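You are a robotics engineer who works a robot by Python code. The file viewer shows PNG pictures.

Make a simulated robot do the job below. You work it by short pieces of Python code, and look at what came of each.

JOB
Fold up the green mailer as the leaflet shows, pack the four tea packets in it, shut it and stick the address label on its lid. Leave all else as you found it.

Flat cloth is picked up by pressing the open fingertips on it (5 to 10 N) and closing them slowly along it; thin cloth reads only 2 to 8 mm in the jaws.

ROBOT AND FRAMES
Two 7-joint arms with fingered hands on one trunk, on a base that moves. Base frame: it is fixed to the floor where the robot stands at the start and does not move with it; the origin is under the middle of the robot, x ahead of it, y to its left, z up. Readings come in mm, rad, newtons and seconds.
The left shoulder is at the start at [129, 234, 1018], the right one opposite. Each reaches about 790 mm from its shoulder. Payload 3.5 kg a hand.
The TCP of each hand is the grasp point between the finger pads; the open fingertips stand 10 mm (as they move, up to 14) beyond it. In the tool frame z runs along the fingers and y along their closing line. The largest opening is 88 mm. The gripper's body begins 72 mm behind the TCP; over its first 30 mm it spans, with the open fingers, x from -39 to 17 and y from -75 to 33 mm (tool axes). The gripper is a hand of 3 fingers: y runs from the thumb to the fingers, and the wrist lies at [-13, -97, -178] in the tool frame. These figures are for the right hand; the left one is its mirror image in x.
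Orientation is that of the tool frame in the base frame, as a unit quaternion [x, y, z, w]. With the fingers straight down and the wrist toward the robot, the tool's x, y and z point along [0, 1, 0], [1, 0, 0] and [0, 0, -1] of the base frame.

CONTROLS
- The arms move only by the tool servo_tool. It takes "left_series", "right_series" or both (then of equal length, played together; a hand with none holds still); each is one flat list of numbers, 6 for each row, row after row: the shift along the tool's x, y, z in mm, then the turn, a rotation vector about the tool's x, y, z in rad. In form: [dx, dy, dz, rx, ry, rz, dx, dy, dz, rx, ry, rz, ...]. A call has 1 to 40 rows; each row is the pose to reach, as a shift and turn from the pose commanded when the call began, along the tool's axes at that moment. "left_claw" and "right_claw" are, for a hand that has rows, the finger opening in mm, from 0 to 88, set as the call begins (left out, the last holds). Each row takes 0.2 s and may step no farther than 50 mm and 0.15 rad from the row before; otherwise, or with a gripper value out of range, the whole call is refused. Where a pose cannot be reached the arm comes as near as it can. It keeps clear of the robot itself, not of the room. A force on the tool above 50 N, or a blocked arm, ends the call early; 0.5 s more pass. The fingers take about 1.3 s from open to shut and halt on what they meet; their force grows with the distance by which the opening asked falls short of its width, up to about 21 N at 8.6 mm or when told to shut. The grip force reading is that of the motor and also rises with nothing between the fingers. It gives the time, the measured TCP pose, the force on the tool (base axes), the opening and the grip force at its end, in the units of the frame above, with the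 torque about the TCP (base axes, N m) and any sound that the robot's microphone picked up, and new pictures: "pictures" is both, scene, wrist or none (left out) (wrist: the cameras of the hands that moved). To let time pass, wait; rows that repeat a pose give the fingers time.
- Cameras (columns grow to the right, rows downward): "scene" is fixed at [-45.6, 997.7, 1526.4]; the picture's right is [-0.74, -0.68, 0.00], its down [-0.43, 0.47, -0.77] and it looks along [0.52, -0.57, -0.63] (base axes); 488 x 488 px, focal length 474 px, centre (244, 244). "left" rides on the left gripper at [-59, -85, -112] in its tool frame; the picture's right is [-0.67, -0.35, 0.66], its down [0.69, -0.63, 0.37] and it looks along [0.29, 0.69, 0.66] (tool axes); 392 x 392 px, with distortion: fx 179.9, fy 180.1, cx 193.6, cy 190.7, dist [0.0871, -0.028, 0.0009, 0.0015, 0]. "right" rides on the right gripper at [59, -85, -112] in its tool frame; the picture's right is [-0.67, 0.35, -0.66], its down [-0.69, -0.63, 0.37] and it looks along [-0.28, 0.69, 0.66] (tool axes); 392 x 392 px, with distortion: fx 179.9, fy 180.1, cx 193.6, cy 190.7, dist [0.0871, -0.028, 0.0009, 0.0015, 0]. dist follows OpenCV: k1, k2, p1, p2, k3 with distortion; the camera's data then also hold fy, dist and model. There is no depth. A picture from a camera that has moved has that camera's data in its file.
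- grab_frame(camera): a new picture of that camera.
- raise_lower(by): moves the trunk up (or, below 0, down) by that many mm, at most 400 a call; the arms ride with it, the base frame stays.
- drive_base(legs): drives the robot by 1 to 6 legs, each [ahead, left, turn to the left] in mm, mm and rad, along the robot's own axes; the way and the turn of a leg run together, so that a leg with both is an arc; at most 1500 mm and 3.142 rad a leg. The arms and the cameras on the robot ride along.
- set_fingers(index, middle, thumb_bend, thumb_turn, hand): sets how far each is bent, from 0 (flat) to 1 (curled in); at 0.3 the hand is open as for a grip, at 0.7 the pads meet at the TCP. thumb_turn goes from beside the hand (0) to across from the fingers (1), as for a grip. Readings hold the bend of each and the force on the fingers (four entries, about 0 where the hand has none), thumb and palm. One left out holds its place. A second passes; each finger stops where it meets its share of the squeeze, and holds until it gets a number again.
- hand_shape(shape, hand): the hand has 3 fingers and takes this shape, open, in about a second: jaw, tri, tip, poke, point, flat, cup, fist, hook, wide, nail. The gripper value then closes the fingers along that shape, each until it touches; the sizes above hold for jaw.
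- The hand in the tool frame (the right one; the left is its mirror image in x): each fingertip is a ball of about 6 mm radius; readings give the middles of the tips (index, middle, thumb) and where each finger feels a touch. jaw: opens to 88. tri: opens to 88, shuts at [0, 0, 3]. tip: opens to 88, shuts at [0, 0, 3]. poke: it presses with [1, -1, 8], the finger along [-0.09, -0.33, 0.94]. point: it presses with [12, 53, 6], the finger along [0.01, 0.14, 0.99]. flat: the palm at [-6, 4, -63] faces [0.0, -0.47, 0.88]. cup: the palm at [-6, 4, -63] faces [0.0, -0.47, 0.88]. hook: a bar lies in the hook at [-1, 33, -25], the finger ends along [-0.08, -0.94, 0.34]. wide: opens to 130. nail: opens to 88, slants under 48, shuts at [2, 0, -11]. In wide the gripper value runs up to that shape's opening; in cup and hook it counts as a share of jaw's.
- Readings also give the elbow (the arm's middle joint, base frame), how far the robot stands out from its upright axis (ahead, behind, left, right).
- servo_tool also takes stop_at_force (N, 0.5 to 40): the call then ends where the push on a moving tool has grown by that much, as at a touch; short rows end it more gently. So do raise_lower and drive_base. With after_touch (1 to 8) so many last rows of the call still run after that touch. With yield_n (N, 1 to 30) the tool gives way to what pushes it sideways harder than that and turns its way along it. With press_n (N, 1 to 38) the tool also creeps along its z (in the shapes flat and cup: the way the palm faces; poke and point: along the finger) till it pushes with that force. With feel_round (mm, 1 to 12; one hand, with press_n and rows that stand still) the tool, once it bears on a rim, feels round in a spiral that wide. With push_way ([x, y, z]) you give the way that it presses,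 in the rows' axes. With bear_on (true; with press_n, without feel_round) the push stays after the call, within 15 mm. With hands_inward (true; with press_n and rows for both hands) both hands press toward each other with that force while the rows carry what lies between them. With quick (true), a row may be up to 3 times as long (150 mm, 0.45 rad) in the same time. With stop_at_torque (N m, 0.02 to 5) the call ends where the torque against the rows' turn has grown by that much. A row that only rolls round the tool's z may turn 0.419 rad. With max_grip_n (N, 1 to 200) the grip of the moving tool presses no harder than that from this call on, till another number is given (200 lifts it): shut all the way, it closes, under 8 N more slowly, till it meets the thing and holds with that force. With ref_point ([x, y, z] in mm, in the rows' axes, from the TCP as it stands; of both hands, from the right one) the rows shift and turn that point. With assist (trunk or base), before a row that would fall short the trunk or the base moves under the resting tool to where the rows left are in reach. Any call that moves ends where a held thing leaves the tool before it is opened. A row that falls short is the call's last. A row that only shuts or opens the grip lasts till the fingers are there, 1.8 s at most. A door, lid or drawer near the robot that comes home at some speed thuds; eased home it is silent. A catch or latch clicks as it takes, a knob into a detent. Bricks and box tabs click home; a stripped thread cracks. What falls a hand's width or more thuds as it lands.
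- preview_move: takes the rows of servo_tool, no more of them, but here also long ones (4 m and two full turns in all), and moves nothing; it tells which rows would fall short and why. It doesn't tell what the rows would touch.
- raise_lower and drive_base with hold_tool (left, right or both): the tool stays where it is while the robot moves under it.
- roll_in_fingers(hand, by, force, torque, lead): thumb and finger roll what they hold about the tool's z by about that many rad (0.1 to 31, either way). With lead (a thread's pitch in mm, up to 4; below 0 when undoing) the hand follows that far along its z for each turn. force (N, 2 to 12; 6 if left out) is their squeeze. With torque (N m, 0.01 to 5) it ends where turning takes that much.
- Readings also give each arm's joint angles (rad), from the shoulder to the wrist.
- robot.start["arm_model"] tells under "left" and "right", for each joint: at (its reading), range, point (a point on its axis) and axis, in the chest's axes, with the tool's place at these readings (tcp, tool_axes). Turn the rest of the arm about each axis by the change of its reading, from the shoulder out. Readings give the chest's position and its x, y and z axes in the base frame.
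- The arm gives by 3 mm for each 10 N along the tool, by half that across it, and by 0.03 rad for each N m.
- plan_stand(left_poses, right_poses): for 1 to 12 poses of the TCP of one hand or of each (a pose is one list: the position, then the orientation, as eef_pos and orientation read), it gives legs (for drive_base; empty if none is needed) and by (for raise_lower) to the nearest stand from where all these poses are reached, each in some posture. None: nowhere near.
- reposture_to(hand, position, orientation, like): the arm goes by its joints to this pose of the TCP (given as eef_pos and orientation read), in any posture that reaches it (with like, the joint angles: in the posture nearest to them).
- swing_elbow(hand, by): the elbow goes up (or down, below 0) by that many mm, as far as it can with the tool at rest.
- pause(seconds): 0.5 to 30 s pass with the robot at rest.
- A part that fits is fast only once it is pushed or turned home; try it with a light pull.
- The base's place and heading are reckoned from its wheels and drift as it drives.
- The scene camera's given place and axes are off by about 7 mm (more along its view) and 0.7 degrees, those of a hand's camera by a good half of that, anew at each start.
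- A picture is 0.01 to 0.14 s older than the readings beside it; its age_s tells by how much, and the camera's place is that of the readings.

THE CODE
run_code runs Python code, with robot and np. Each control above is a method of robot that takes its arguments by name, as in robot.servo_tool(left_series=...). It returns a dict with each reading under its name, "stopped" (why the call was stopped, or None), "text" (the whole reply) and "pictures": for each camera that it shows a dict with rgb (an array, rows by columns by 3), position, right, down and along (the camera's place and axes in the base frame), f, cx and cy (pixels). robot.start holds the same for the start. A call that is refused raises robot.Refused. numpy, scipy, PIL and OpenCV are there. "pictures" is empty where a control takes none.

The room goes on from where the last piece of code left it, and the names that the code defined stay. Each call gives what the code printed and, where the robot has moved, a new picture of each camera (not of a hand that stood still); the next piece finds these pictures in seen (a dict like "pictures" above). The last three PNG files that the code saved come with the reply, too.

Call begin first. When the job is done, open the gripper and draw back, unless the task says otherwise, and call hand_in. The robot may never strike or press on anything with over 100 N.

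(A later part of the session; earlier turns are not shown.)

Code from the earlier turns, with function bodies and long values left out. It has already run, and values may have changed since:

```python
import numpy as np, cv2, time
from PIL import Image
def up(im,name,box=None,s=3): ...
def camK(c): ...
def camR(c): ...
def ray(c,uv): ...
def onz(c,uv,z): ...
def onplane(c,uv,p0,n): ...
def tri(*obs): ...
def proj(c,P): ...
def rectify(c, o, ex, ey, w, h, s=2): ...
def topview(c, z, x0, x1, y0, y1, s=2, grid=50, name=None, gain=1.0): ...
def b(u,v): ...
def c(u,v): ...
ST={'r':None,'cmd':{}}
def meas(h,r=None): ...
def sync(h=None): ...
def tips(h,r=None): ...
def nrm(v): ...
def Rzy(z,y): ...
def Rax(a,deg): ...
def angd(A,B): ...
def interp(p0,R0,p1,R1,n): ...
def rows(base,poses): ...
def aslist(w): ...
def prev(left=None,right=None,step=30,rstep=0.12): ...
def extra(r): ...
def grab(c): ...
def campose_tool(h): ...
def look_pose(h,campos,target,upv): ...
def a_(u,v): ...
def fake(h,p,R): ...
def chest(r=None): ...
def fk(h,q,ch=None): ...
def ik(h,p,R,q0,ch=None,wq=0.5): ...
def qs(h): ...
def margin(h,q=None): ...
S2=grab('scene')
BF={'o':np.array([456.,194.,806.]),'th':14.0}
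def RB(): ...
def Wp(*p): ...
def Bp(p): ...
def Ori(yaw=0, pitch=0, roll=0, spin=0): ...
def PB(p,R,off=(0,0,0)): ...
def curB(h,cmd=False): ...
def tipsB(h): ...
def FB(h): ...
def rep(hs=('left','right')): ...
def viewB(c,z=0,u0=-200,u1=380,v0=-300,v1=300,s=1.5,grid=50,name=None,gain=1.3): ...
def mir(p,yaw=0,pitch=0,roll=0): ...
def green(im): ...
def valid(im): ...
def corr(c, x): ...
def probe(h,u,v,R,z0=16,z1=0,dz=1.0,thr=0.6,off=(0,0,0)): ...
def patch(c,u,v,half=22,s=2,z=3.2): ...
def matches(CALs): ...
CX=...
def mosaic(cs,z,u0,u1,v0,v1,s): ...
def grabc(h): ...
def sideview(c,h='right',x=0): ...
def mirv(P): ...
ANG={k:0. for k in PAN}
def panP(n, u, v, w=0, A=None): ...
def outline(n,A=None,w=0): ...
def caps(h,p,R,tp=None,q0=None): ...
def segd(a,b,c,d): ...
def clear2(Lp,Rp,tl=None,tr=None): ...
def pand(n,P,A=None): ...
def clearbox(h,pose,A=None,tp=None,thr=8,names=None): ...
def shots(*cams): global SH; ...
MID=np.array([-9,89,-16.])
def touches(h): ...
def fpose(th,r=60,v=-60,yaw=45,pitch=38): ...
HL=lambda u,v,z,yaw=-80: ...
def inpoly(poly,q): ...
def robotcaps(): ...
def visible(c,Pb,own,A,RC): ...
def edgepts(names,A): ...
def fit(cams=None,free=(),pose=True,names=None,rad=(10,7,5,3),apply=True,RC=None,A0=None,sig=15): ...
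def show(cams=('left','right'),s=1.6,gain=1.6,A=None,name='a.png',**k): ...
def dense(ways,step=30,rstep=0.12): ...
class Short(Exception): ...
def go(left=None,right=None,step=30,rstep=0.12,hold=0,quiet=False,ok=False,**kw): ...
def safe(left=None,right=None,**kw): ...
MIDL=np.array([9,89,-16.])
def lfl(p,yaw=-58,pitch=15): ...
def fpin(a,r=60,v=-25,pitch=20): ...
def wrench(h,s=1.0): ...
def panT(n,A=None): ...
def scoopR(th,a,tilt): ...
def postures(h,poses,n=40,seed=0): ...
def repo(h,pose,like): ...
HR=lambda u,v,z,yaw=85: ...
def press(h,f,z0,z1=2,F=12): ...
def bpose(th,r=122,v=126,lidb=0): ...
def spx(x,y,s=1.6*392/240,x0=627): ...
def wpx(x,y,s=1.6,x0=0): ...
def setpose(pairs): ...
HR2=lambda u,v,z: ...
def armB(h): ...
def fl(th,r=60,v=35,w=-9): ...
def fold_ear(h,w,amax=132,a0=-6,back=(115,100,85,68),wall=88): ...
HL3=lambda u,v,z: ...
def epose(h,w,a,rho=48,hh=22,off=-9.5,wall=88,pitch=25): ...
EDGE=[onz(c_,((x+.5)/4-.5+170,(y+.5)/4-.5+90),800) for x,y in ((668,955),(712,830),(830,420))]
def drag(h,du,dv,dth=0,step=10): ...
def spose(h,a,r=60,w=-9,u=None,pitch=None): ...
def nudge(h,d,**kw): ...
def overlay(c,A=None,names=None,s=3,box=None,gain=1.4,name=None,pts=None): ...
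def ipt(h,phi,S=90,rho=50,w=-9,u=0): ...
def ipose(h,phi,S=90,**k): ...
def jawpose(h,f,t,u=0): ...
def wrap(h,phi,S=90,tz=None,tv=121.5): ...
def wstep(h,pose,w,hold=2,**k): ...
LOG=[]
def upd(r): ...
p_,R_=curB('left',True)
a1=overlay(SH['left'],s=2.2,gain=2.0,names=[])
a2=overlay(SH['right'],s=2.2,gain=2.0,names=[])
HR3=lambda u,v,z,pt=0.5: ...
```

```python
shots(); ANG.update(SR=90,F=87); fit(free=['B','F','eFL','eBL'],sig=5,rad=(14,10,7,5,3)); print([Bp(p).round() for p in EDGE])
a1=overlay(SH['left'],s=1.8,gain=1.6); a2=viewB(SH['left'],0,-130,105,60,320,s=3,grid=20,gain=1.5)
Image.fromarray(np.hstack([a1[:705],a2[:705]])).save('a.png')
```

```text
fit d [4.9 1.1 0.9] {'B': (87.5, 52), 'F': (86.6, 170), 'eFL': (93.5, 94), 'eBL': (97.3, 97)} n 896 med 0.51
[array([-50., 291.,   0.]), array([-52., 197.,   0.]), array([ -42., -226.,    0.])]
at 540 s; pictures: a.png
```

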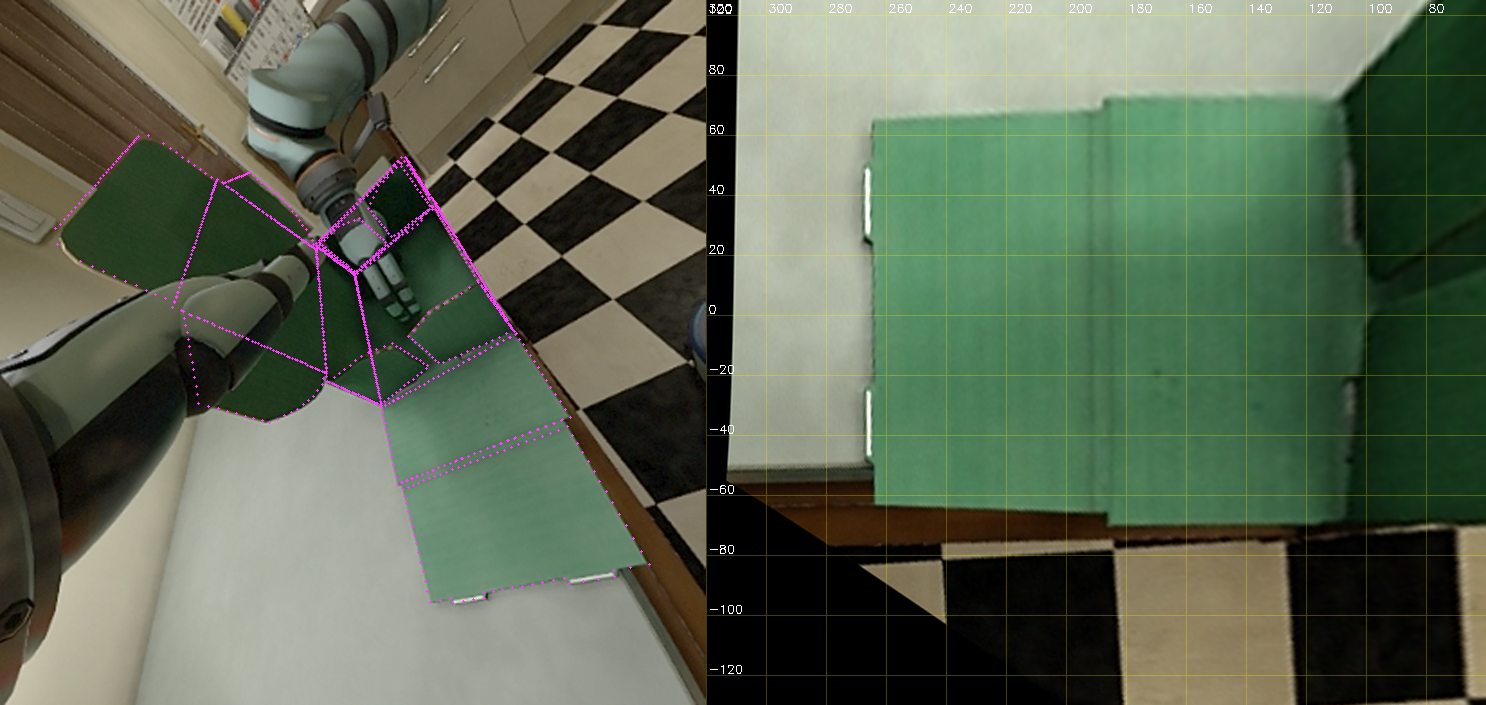

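```python
def spose(h,a,r=60,w=-9,u=None,pitch=None):
    s=1 if h=='left' else -1; n='S'+('L' if s>0 else 'R')
    u=np.interp(a,[25,70],[-60,-5]) if u is None else u
    yaw=np.interp(a,[0,25,70],[45,55,82]); pt=np.interp(a,[10,70],[38,25]) if pitch is None else pitch
    return PB(panP(n,u,s*(113+r),w,{n:a}),Ori(-s*yaw,pt),MIDL if s>0 else MID)
sync('left')
WL=[PB((-85,200,80),Ori(-70,20),MIDL),PB((-92,185,15),Ori(-55,32),MIDL),PB((-90,182,-14),Ori(-48,38),MIDL),spose('left',0,w=-16)]
safe(left=WL[:3],quiet=True); safe(left=WL[3],step=12)
for a in (5,15,25,35,45,55,65,75):
    safe(left=spose('left',a),quiet=True,hold=1,step=12); print(a,ST['r']['left_finger forces'][:2],touches('left'),ST['r']['right_finger forces'][:5])
    if max(ST['r']['left_finger forces'])>6: raise Short('force')
safe(left=[spose('left',a,u=-5,pitch=25) for a in (65,55,40)],quiet=True,hold=2,step=12); print(ST['r']['left_finger forces'][:2])
nudge('right',[0,0,28],quiet=True,hold=1); sync('right')
HR3=lambda u,v,z,pt=0.2: PB((u,v,z),Ori(88,pt,-6))
safe(right=[HR3(5,-50,30)],right_claw=54,quiet=True,hold=2)
ANG.update(SL=47); shots(); fit(free=['B','F','SL','eFL','eBL'],sig=6,rad=(14,10,7,5,3))
safe(right=HR3(5,-50,18),quiet=True); press('right',lambda z:HR3(5,-50,z),14,F=12)
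shots(); show(('left','right'),gain=1.8)
```

```text
L [-109.1  208.   -79. ] err [-0.1 -1.2  1.4] 0.004 F [-0.7 -0.3 -0.8] w 0.0 ff [0.0, 0.0, 0.0, 0.1, 0.1, 0.1] jm 0.64 tips [[-80.0, 165.0, -13.0], [-60.0, 172.0, -11.0], [-123.0, 175.0, -19.0]]
5 [0.0, 1.0] {'middle': [-69.1, 181.7, 9.1]} [8.0, 0.0, 0.0, 0.1, 5.1]
15 [0.0, 1.5] {'middle': [-70.2, 182.8, 19.8]} [7.2, 0.0, 0.0, 0.1, 5.2]
25 [0.0, 2.2] {'middle': [-61.4, 168.6, 27.6]} [7.3, 0.1, 0.0, 0.1, 5.5]
35 [0.0, 2.2] {'middle': [-48.5, 158.6, 33.6]} [8.2, 0.1, 0.0, 0.0, 4.8]
45 [0.0, 2.0] {'middle': [-36.4, 153.6, 44.7]} [8.2, 0.0, 0.0, 0.1, 4.8]
55 [0.0, 1.4] {'middle': [-23.5, 147.4, 52.9]} [8.9, 0.0, 0.0, 0.1, 4.3]
65 [0.0, 1.5] {'middle': [-12.0, 140.9, 61.3]} [8.5, 0.0, 0.1, 0.0, 4.6]
75 [0.0, 1.4] {'middle': [-6.9, 130.2, 66.3]} [8.9, 0.0, 0.0, 0.1, 4.3]
[0.1, 0.0]
fit d [-0.  -2.6 -0.1] {'B': (87.1, 29), 'F': (87.2, 235), 'SL': (43.1, 110), 'eFL': (89.4, 104), 'eBL': (96.6, 62)} n 1125 med 0.46
R [  5.2 -48.9  12.8] err [0.2 1.1 4.8] 0.010 F [ 0.9 -0.4 12.3] w 56.3 ff [5.1, 0.0, 0.0, 0.0, 7.1, 0.0] jm 0.90 tips [[2.0, -18.0, 9.0], [16.0, -16.0, 11.0], [4.0, -83.0, 10.0]]
at 566 s; pictures: scene, right, left, a.png
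```

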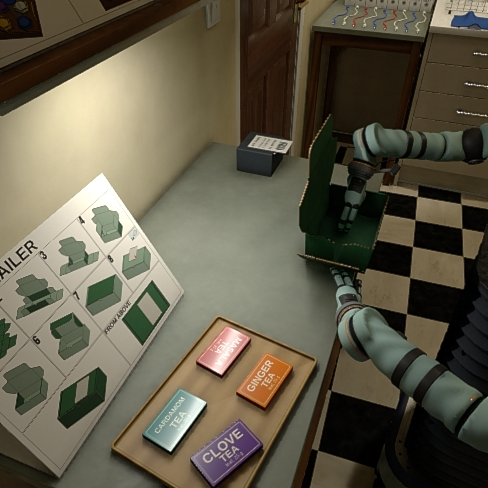

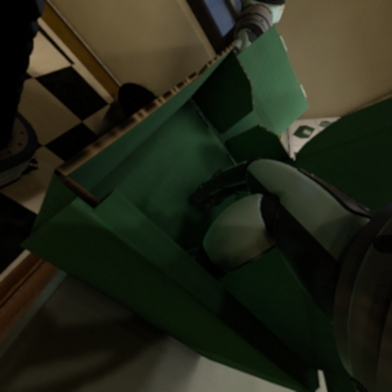

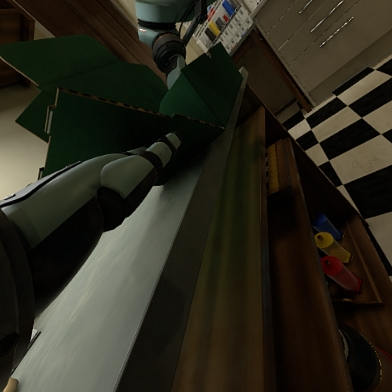

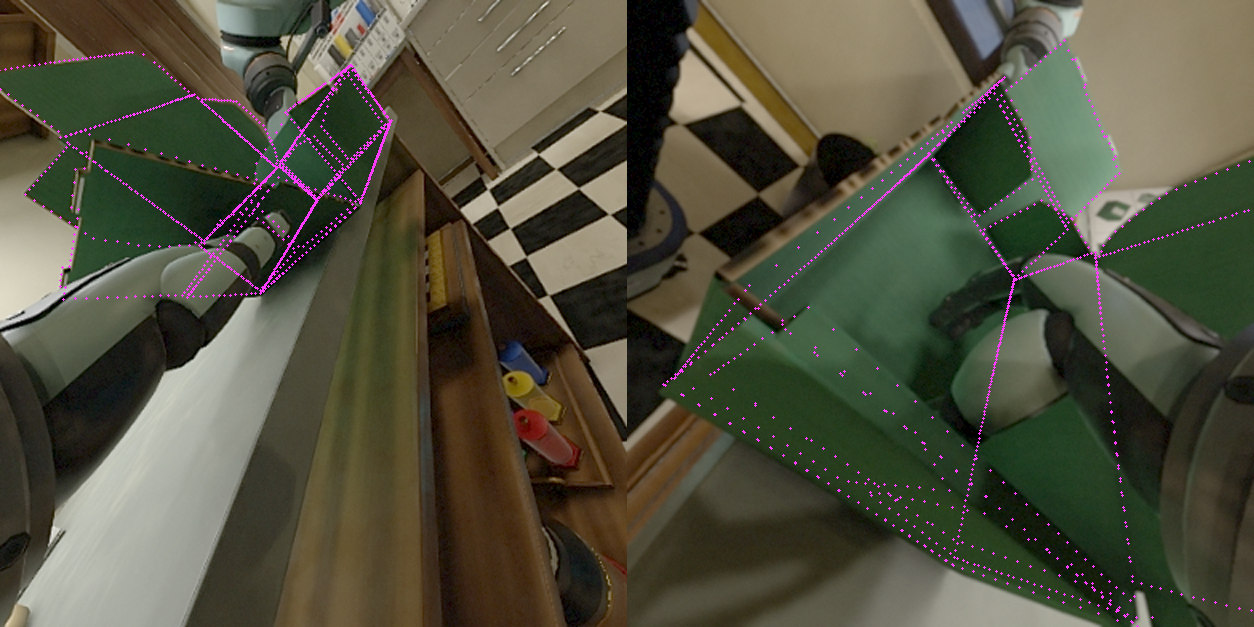

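```python
safe(left=[ipose('left',0,36)],quiet=True,step=15)
for S,phi in ((55,0),(70,0),(82,0),(90,5),(90,20),(90,35),(90,50),(90,65),(90,80),(90,95),(90,108)):
    safe(left=ipose('left',phi,S),quiet=True,hold=1,step=12); print(S,phi,ST['r']['left_finger forces'][:5],touches('left'),ST['r']['right_finger forces'][:5])
    if max(ST['r']['left_finger forces'])>5: raise Short('force')
safe(left=[ipose('left',phi,S) for S,phi in ((88,95),(80,82),(70,70),(62,60),(58,45))],quiet=True,hold=1,step=12); print(ST['r']['left_finger forces'][:2])
nudge('left',[0,45,35],quiet=True)
upd(robot.hand_shape(shape='jaw',hand='left'))
shots(); ANG.update(SL=66,TL=28,IL=28); fit(free=['B','F','SL','IL'],rad=(20,14,10,7,5,3)); show(('left','right'),gain=1.8)
```

```text
55 0 [0.0, 0.3, 0.0, 0.0, 0.1] {} [4.4, 0.0, 0.0, 0.0, 6.7]
70 0 [0.0, 0.6, 0.0, 0.1, 0.0] {'middle': [-3.5, 159.4, 124.2]} [4.5, 0.0, 0.0, 0.0, 6.7]
82 0 [0.0, 0.6, 0.0, 0.1, 0.0] {'middle': [-2.6, 132.2, 137.7]} [4.4, 0.0, 0.0, 0.0, 6.6]
90 5 [0.0, 0.5, 0.1, 0.1, 0.1] {'middle': [-5.5, 109.8, 137.3]} [4.5, 0.0, 0.1, 0.0, 6.2]
90 20 [0.0, 0.9, 0.0, 0.0, 0.1] {'middle': [-1.8, 96.5, 134.6]} [4.4, 0.1, 0.0, 0.1, 6.5]
90 35 [0.0, 1.4, 0.0, 0.0, 0.1] {'middle': [-0.3, 85.4, 126.9]} [4.2, 0.1, 0.0, 0.0, 6.7]
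90 50 [0.0, 1.5, 0.1, 0.1, 0.1] {'middle': [0.5, 73.9, 122.5]} [4.4, 0.1, 0.1, 0.0, 6.6]
90 65 [0.0, 1.9, 0.1, 0.0, 0.0] {'middle': [-0.1, 63.6, 113.4]} [4.2, 0.0, 0.0, 0.0, 6.6]
90 80 [0.1, 2.0, 0.0, 0.0, 0.0] {'middle': [0.5, 58.9, 99.8]} [4.2, 0.1, 0.1, 0.1, 6.7]
90 95 [0.1, 1.8, 0.0, 0.1, 0.1] {'middle': [0.5, 56.1, 83.5]} [4.1, 0.0, 0.1, 0.0, 6.9]
90 108 [0.0, 1.6, 0.0, 0.0, 0.0] {'middle': [0.7, 60.5, 70.0]} [4.0, 0.0, 0.0, 0.0, 6.9]
[0.0, 0.0]
fit d [1.3 0.5 0. ] {'B': (88.0, 6), 'F': (87.1, 233), 'SL': (66.3, 86), 'IL': (31.1, 124)} n 1022 med 0.49
at 583 s; pictures: scene, right, left, a.png
```

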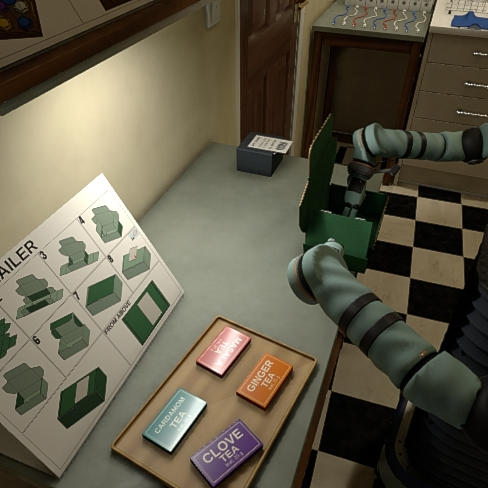

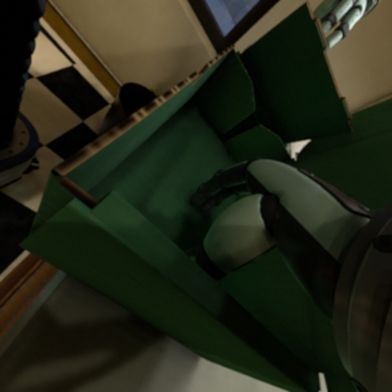

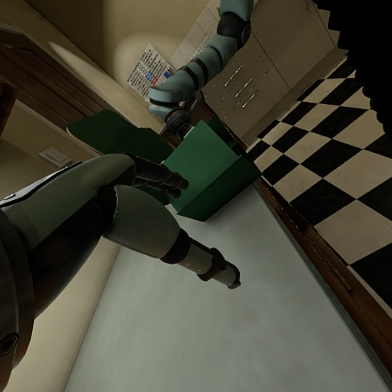

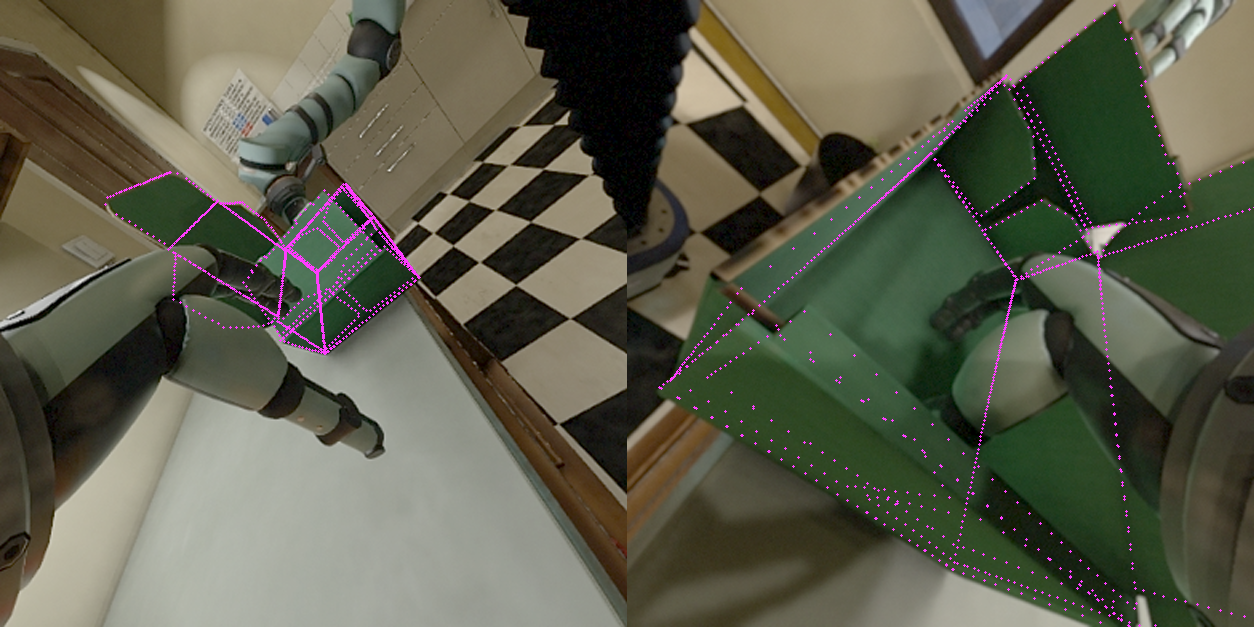

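```python
f0=ipt('left',52,64,rho=48,w=-16); P0,w0,_=jawpose('left',f0,f0+100*np.array([0,.707,-.707]))
f1=ipt('left',65,82,rho=48); P1,w1,_=jawpose('left',f1,f1+100*np.array([0,.707,-.707]))
seq=[(P1,88)]+[wrap('left',p,tv=122)[:2] for p in (80,95,110,125,140,152,163,172,180)]
t_=prev(left=[P0]+[p for p,w in seq]); print(t_.split('\n')[0])
safe(left=P0,left_claw=88,quiet=True)
for p,w in seq:
    wstep('left',p,w)
    if max(ST['r']['left_finger forces'])>12: break
rep()
shots(); a1=overlay(SH['right'],s=4,box=(150,20,330,200),gain=2.2,names=[]);a2=overlay(SH['left'],s=2.4,box=(72,40,372,340),gain=2.0,names=[])
Image.fromarray(np.hstack([a1,a2])).save('a.png')
```

```text
every row is in reach
88 80.1 [0.1, 0.4, 0.1, 0.1, 0.1, 0.0] {'middle': [7.6, 77.8, 113.5]}
66 65.7 [0.2, 0.5, 0.0, 0.1, 0.6, 0.0] {'middle': [8.7, 56.6, 95.5], 'thumb': [0.5, 115.5, 46.7]}
61 61.9 [1.2, 0.2, 0.0, 0.0, 3.6, 0.0] {'index': [-5.8, 59.4, 80.3], 'thumb': [-1.6, 113.4, 46.9]}
55 55.4 [1.0, 0.6, 0.0, 0.1, 3.7, 0.0] {'index': [-5.3, 60.2, 68.4], 'middle': [10.3, 57.2, 68.3], 'thumb': [-0.4, 115.1, 47.3]}
48 47.0 [1.6, 0.8, 0.1, 0.1, 4.5, 0.0] {'index': [-3.4, 63.6, 56.1], 'middle': [12.4, 61.4, 54.2], 'thumb': [0.2, 114.5, 43.8]}
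40 38.8 [1.9, 0.8, 0.1, 0.1, 4.7, 0.0] {'index': [-4.5, 72.7, 45.0], 'middle': [8.2, 72.7, 45.6], 'thumb': [-1.6, 113.9, 41.3]}
32 31.3 [1.2, 0.7, 0.1, 0.0, 4.4, 0.0] {'index': [-5.0, 83.3, 39.7], 'middle': [8.4, 82.6, 40.7], 'thumb': [-0.2, 114.6, 40.6]}
25 22.9 [2.0, 0.6, 0.0, 0.0, 5.5, 0.1] {'index': [-3.6, 89.8, 37.0], 'middle': [10.4, 89.3, 37.6], 'thumb': [1.3, 111.0, 39.8]}
18 21.1 [7.7, 4.0, 0.1, 0.0, 8.4, 0.1] {'index': [-5.9, 92.1, 34.6], 'middle': [9.0, 92.3, 33.9], 'thumb': [-0.7, 112.3, 36.0]}
11 19.9 [13.4, 10.1, 0.1, 0.0, 15.1, 0.1] {'index': [-3.1, 92.2, 33.8], 'middle': [10.6, 92.0, 31.3], 'thumb': [0.4, 113.9, 37.0]}
L [  0.5 105.3  38.7] err [ 0.5 -5.2  6.7] 0.012 F [ 1.5 -6.7 10.1] w 19.9 ff [13.4, 10.1, 0.1, 0.0, 15.1, 0.1] jm 0.78 tips [[-4.0, 90.0, 36.0], [10.0, 90.0, 36.0], [1.0, 117.0, 37.0]]
R [  3.6 -49.5  12.9] err [-0.1  1.1  4.9] 0.005 F [0.9 1.9 9.4] w 48.2 ff [3.9, 0.1, 0.0, 0.1, 6.2, 0.0] jm 0.91 tips [[1.0, -19.0, 10.0], [14.0, -17.0, 11.0], [3.0, -79.0, 11.0]]
at 596 s; pictures: scene, left, a.png
```

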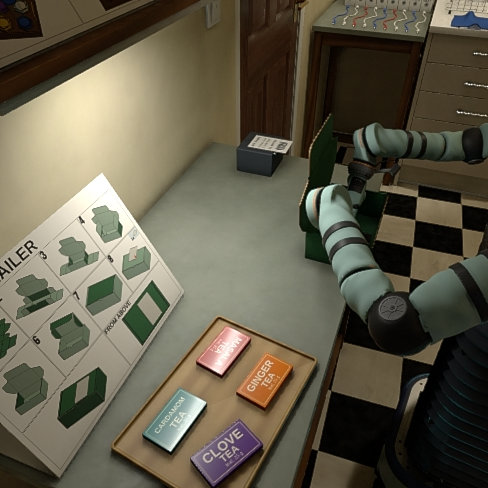

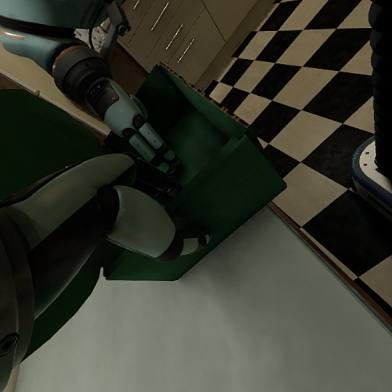

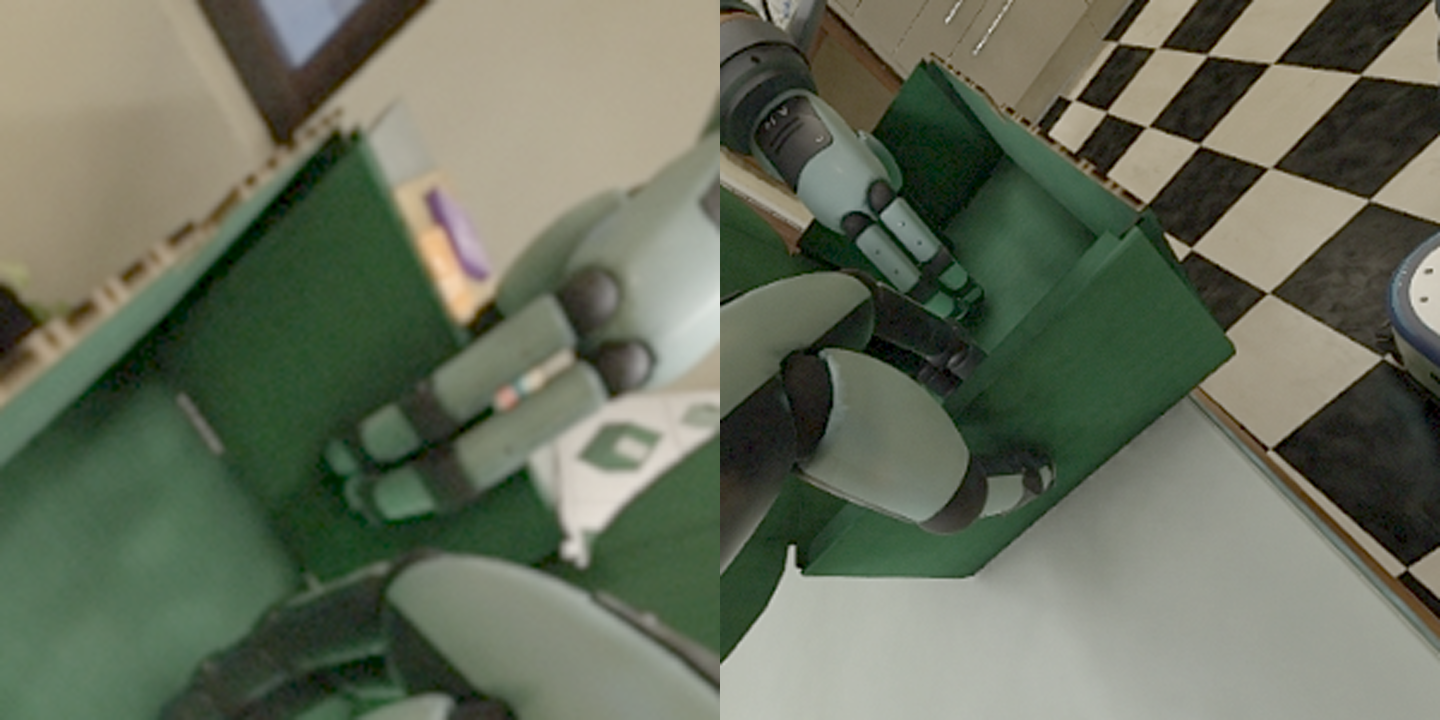

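```python
for k in range(5):
    r=nudge('left',[0,0,2],hold=2,ok=True); print(touches('left'))
    if ST['r']['left_gripper_width']<14 or FB('left')[2]<-2.5: break
```

```text
L [  0.6 105.5  38.9] err [ 0.6 -4.9  4.9] 0.012 F [ 0.2 -7.4  7.1] w 19.6 ff [13.5, 9.6, 0.0, 0.0, 14.8, 0.1] jm 0.78 tips [[-4.0, 90.0, 36.0], [9.0, 88.0, 36.0], [1.0, 117.0, 37.0]]
{'index': [-3.3, 92.7, 34.9], 'middle': [10.2, 92.2, 33.4], 'thumb': [0.3, 113.8, 38.1]}
L [  0.2 106.1  38.1] err [ 0.2 -4.3  2.1] 0.008 F [-0.6 -3.9  2.8] w 18.9 ff [12.1, 7.6, 0.0, 0.1, 14.7, 0.0] jm 0.78 tips [[-4.0, 91.0, 35.0], [9.0, 91.0, 36.0], [0.0, 118.0, 37.0]]
{'index': [-3.5, 93.6, 33.2], 'middle': [10.2, 94.2, 34.2], 'thumb': [-0.3, 113.9, 36.7]}
L [ -0.  107.5  39.7] err [-0.  -2.9  1.7] 0.010 F [-0.9 -2.7  0.4] w 17.8 ff [8.4, 5.6, 0.0, 0.0, 11.8, 0.0] jm 0.77 tips [[-4.0, 94.0, 36.0], [8.0, 93.0, 38.0], [-1.0, 120.0, 38.0]]
{'index': [-4.2, 96.5, 36.7], 'middle': [9.8, 96.8, 36.7], 'thumb': [-0.5, 115.3, 36.8]}
L [ -0.2 109.4  40.7] err [-0.2 -1.   0.7] 0.010 F [ 0.3 -2.4  0. ] w 17.5 ff [6.9, 5.3, 0.0, 0.0, 9.8, 0.1] jm 0.77 tips [[-5.0, 96.0, 37.0], [10.0, 95.0, 39.0], [-1.0, 122.0, 39.0]]
{'index': [-5.9, 98.2, 35.8], 'middle': [9.7, 98.6, 37.5], 'thumb': [0.5, 117.2, 38.4]}
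L [ -0.2 107.   42.1] err [-0.2 -3.4  0.1] 0.008 F [-0.2 -1.5  0.9] w 17.6 ff [6.5, 5.0, 0.0, 0.0, 10.4, 0.0] jm 0.77 tips [[-5.0, 93.0, 39.0], [9.0, 92.0, 41.0], [-1.0, 120.0, 41.0]]
{'index': [-4.9, 97.5, 38.6], 'middle': [8.9, 97.1, 39.8], 'thumb': [-0.3, 115.0, 40.3]}
at 600 s; pictures: scene, left
```

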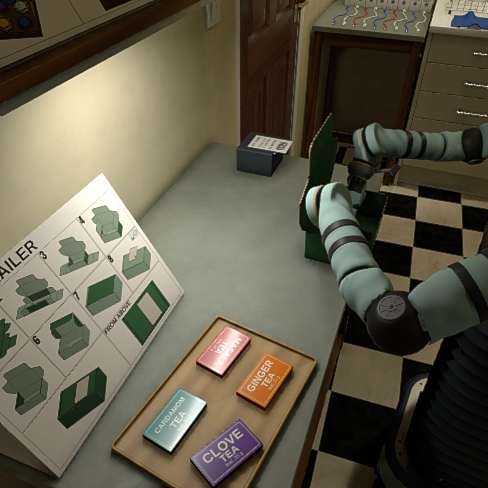

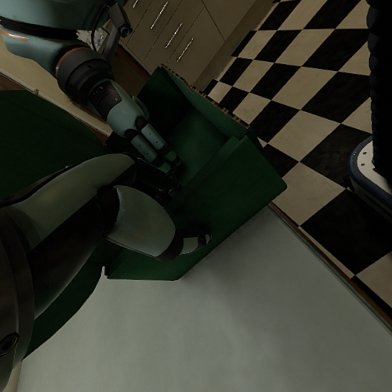

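```python
r=nudge('left',[0,0,-1.5],left_claw=0,hold=6,ok=True); print(touches('left'),ST['r']['left_finger_force'])
shots(); a1=overlay(SH['right'],s=4,box=(150,20,330,200),gain=2.2,names=[]);a2=overlay(SH['left'],s=4,box=(150,50,330,230),gain=2.2,names=[])
Image.fromarray(np.hstack([a1,a2])).save('a.png')
```

```text
L [ -1.1 109.1  41.5] err [-1.1 -1.4  1. ] 0.007 F [-0.   2.2  0.4] w 11.7 ff [6.6, 6.5, 0.0, 0.1, 15.6, 0.1] jm 0.77 tips [[-6.0, 101.0, 39.0], [9.0, 101.0, 41.0], [-2.0, 117.0, 41.0]]
{'index': [-5.3, 105.5, 39.3], 'middle': [9.2, 105.1, 41.8], 'thumb': [-1.4, 114.2, 40.7]} 20.8
at 602 s; pictures: scene, left, a.png
```

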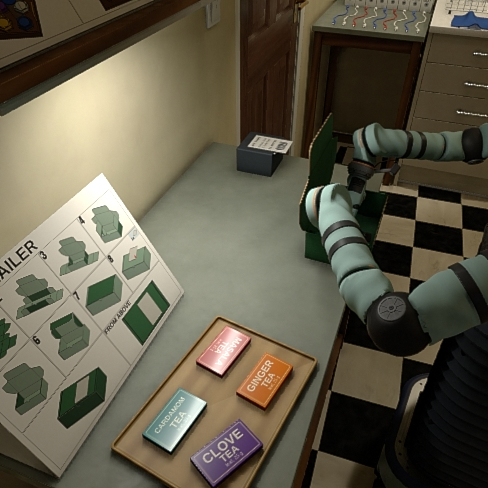

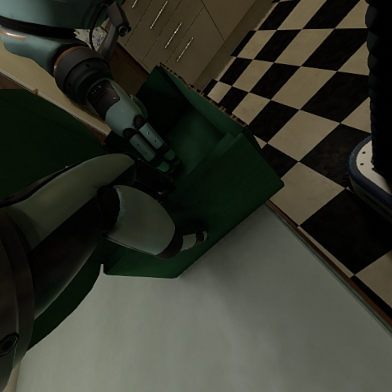

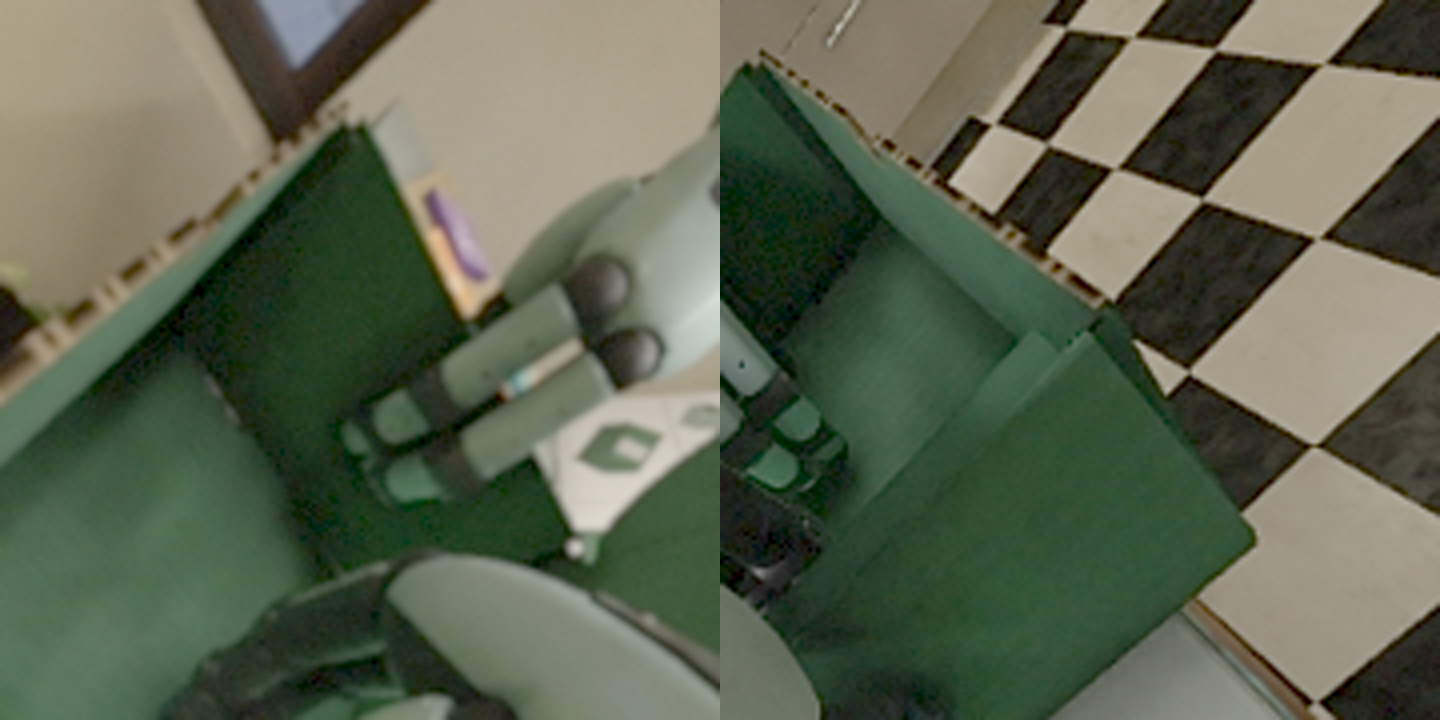

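```python
nudge('right',[0,0,2.5],quiet=True); nudge('left',[0,0,-1],quiet=True)
def moveboth(du,dv,dth,hs=('left','right')):
    Rz=Rax([0,0,1],dth); o2=Wp(du,dv,0); a={}
    for h in hs: p,R=ST['cmd'][h]; a[h]=(o2+Rz@(p-BF['o']),Rz@R)
    safe(**a,step=12,rstep=0.03,hold=2); BF['o']=o2; BF['th']+=dth
moveboth(75,0,-5)
go(left=ST['cmd']['left'],left_claw=36,hold=4,ok=True)
nudge('right',[0,0,20],quiet=True,hold=1); sync()
safe(left=[PB((0,110,115),Ori(-90,0)),PB((0,110,140),Ori(-80,-10))],right=[PB((5,-50,115),Ori(88,0,-6)),PB((0,-110,140),Ori(80,-10))],quiet=True)
ANG.update(SL=90,TL=89,IL=89,eFL=90,eBL=90,eFR=90,eBR=90)
OUT=['base','F','B','lid','tuck','dL','dR','SL','SR']
shots(); fit(free=['B','F','lid','SL','SR'],names=OUT,rad=(14,10,7,5,3),sig=5); print(BF)
a1=overlay(SH['left'],s=2.2,gain=2.0,names=[]);a2=overlay(SH['right'],s=2.2,gain=2.0,names=[])
Image.fromarray(np.hstack([a1,a2])).save('a.png')
```

```text
L [ 84.5 107.9  41.1] err [-0.2 -2.1  1.6] 0.005 F [ 0.6  0.5 -0.2] w 10.4 ff [6.2, 8.0, 0.1, 0.0, 15.4, 0.0] jm 0.90 tips [[79.0, 100.0, 39.0], [92.0, 99.0, 41.0], [84.0, 116.0, 40.0]]
R [ 73.  -50.2  12.9] err [-1.3  0.4  2.4] 0.011 F [-2.3 -1.   7.1] w 52.5 ff [7.4, 0.0, 0.1, 0.0, 0.1, 0.0] jm 0.80 tips [[73.0, -17.0, 10.0], [86.0, -19.0, 12.0], [69.0, -84.0, 10.0]]
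L [  1.3 108.5  41.5] err [ 1.3 -2.   2. ] 0.004 F [ 1.1  0.5 -0.4] w 36.7 ff [0.1, 0.0, 0.0, 0.0, 0.1, 0.0] jm 0.90 tips [[-3.0, 86.0, 39.0], [11.0, 85.0, 38.0], [2.0, 134.0, 40.0]]
fit d [-3.9 -1.2 -2.2] {'B': (86.7, 56), 'F': (89.5, 173), 'lid': (-0.0, 6), 'SL': (90.3, 121), 'SR': (91.4, 66)} n 616 med 0.51
{'o': array([458.879, 188.465, 800.   ]), 'th': np.float64(13.50574338903834)}
at 611 s; pictures: scene, right, left, a.png
```

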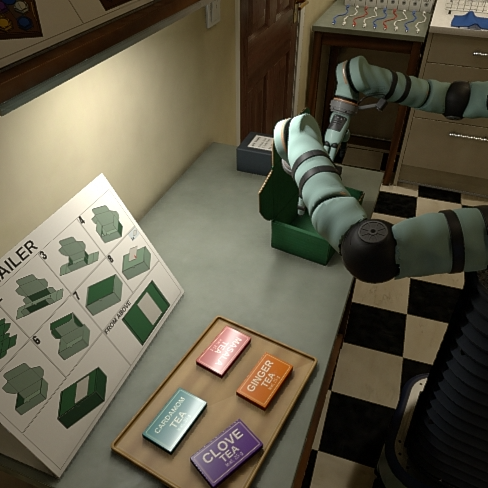

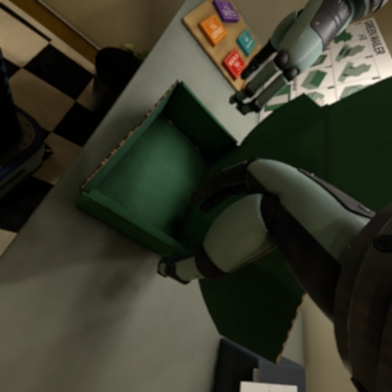

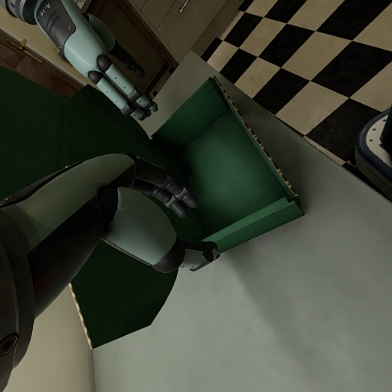

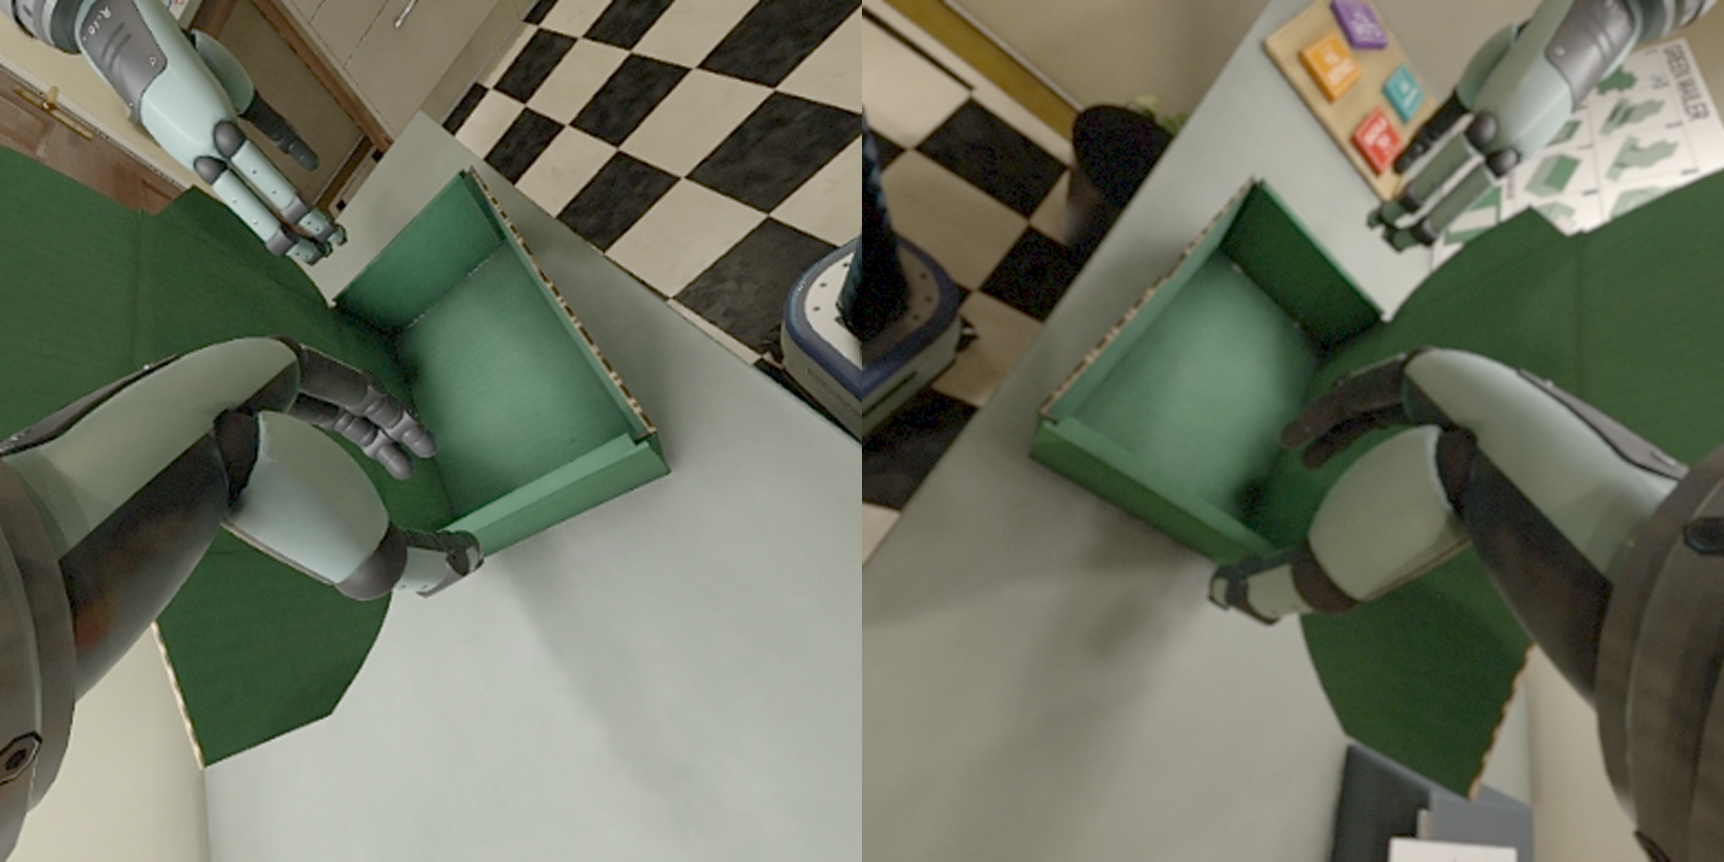

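```python
safe(right=PB((-40,-230,150),Ori(60,0)),left=[PB((-20,250,160),Ori(-50,0)),PB((-60,470,150),Ori(0,-10))],quiet=True,left_claw=88)
TV=[grabc('left')]
safe(left=PB((-40,640,120),Ori(10,-10)),quiet=True,hold=1); TV.append(grabc('left')); TV.append(grabc('scene'))
ims=[viewB(c_,20,-180,130,360,760,s=1.5,grid=50,gain=1.2) for c_ in TV]
Image.fromarray(np.hstack(ims)).save('a.png')
```

```text
at 617 s; pictures: scene, right, left, a.png
```

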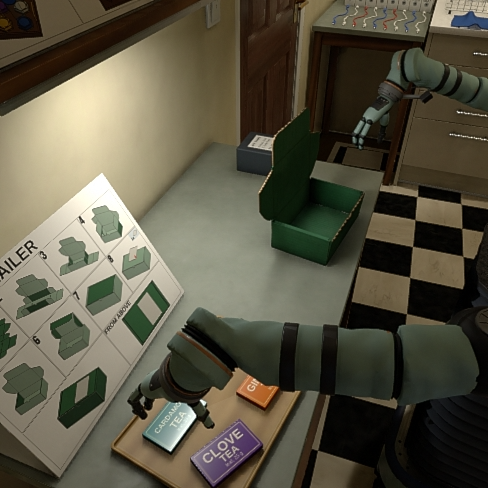

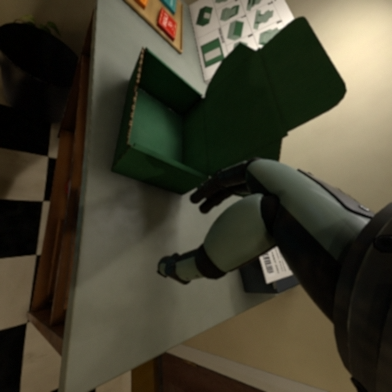

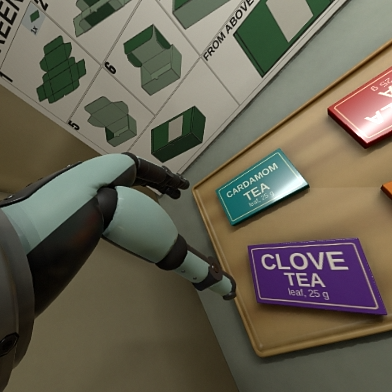

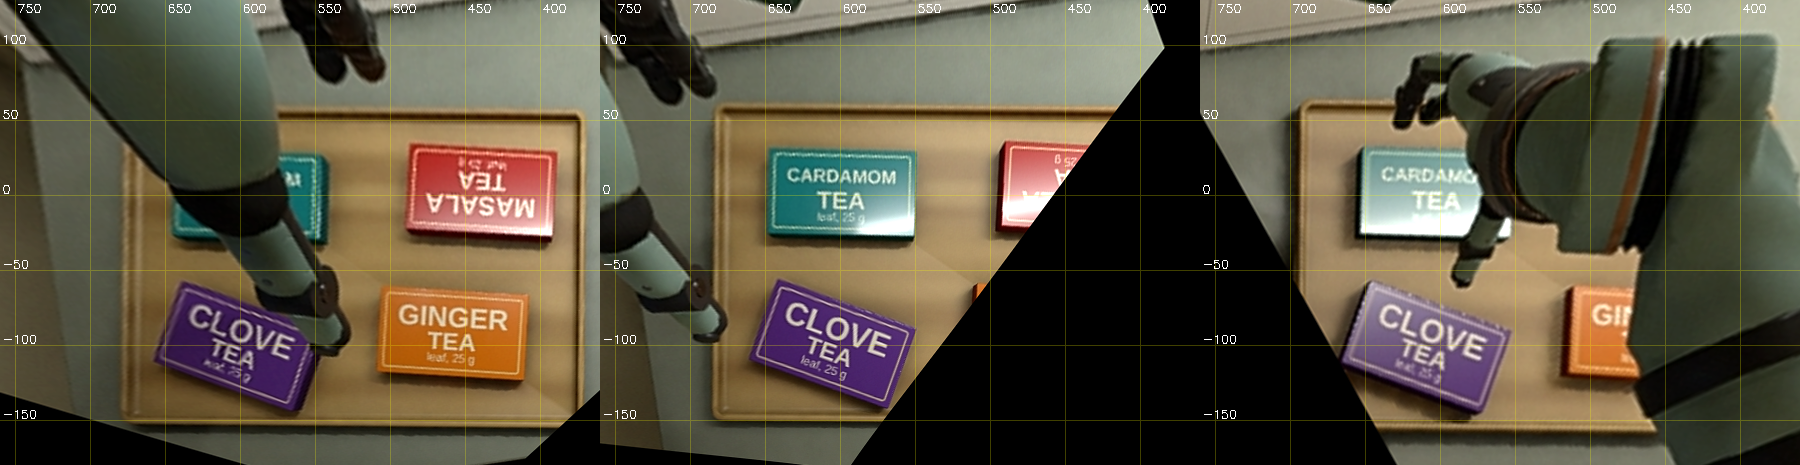

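```python
SC=corr(S2,CX['scene'])
def ncc(a,b):
    a=cv2.GaussianBlur(a.astype(np.float32),(0,0),2); b=cv2.GaussianBlur(b.astype(np.float32),(0,0),2); a=a-a.mean((0,1)); b=b-b.mean((0,1)); return float((a*b).sum()/np.sqrt((a*a).sum()*(b*b).sum()))
for nm,bx,(c1,c2) in (('clove',(-135,-75,590,650),(TV[0],TV[1])),('masala',(-20,30,400,485),(TV[0],SC)),('ginger',(-118,-68,415,500),(TV[0],SC)),('card',(-22,28,555,640),(TV[1],SC))):
    sc=[ncc(viewB(c1,z,*bx,s=2,grid=0,gain=1.),viewB(c2,z,*bx,s=2,grid=0,gain=1.)) for z in range(6,28)]; print(nm,6+int(np.argmax(sc)),round(max(sc),2))
ims=[viewB(c_,15,-165,70,370,700,s=2.5,grid=20,gain=1.2) for c_ in (TV[0],TV[1])]
Image.fromarray(np.hstack(ims)).save('a.png')
```

```text
clove 16 0.9
masala 16 0.46
ginger 15 0.94
card 15 0.69
at 617 s; pictures: a.png
```

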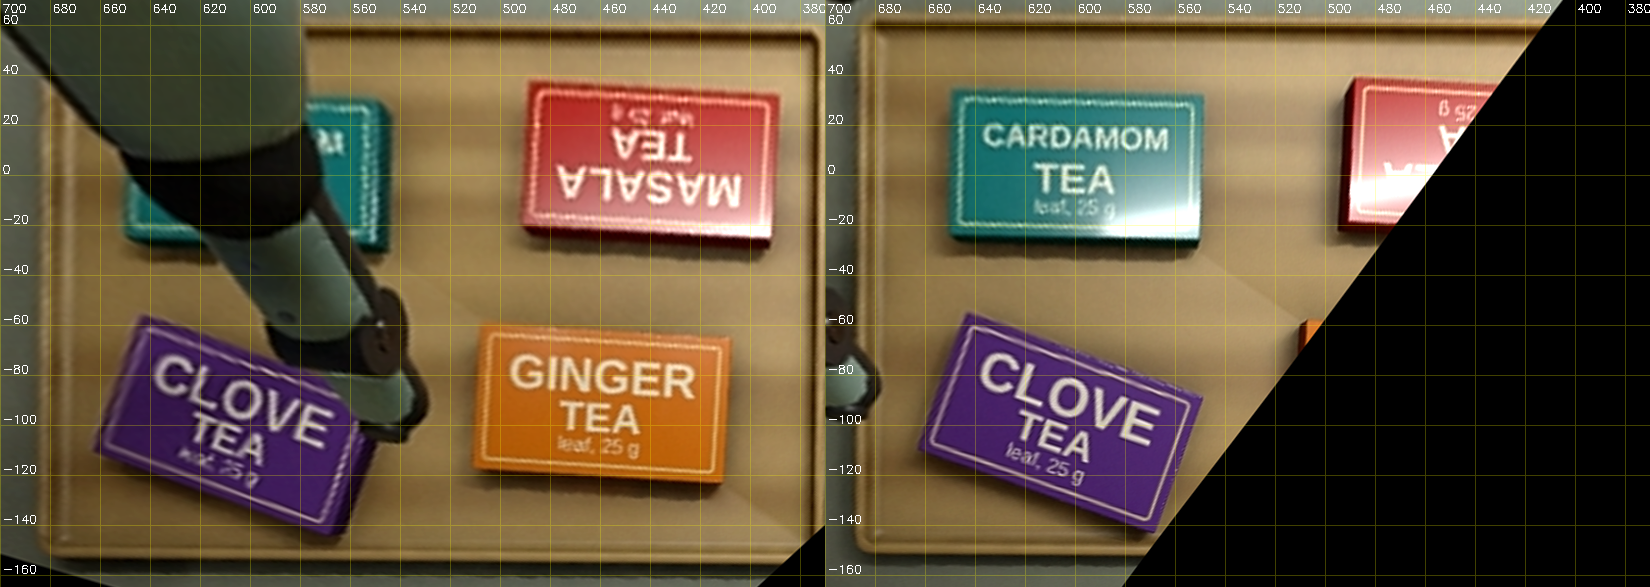

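```python
PK={'masala':(6,439.6,-3.4),'ginger':(-91.3,459,-3.3),'card':(4.6,599.6,-1.4),'clove':(-98.9,605.5,-19.6)}
PKW={k:(Wp(u,v,0),BF['th']+a) for k,(u,v,a) in PK.items()}
def pkpose(k,z,pt=0.8):
    c,a=PKW[k]; R=Rax([0,0,1],a)@Ori(0,pt); return (c+[0,0,z]-R@np.array([1.5,0,0]),R)
def pick(k,zf=None):
    sync('left')
    safe(left=[pkpose(k,110),pkpose(k,40)],left_claw=70,quiet=True,hold=2)
    err=meas('left')[0]-ST['cmd']['left'][0]; err[2]=0
    f=lambda z:(pkpose(k,z)[0]-err,pkpose(k,z)[1])
    go(left=f(24),quiet=True,step=10,hold=1)
    for z in np.arange(20,9,-1.):
        go(left=f(z),quiet=True,hold=1)
        if sum(ST['r']['left_finger forces'])>0.9: break
    print('floor',z,tipsB('left').round(1).tolist(),touches('left'))
    if tipsB('left')[:,2].min()>15: raise Short('on top')
    go(left=f(z+1.2),quiet=True,hold=1)
    go(left=f(z+1.2),left_claw=0,max_grip_n=7,hold=8); print(touches('left'))
    go(left=f(z+40),step=12,hold=1)
pick('masala')
shots('left','scene'); show(('left',),s=2,gain=1.3,names=[])
```

```text
floor 14.0 [[46.1, 432.9, 11.4], [47.0, 446.1, 11.4], [-35.1, 443.3, 10.7]] {'thumb': [-40.9, 440.6, 5.7]}
L [  5.8 439.8  14.3] err [-0.3  0.4 -0.9] 0.005 F [-1.3  0.   2.1] w 53.4 ff [3.4, 2.6, 0.0, 0.0, 8.5, 0.1] jm 1.05 tips [[38.0, 432.0, 12.0], [39.0, 447.0, 12.0], [-28.0, 442.0, 12.0]]
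{'index': [34.2, 432.0, 11.6], 'middle': [35.3, 446.9, 10.5], 'thumb': [-26.7, 440.9, 9.1]}
L [  5.7 440.   52.1] err [-0.4  0.5 -1.9] 0.006 F [ 0.5 -0.  -0.3] w 53.3 ff [4.2, 2.6, 0.1, 0.1, 6.7, 0.0] jm 0.98 tips [[38.0, 432.0, 49.0], [39.0, 447.0, 49.0], [-28.0, 442.0, 50.0]]
at 628 s; pictures: scene, left, a.png
```

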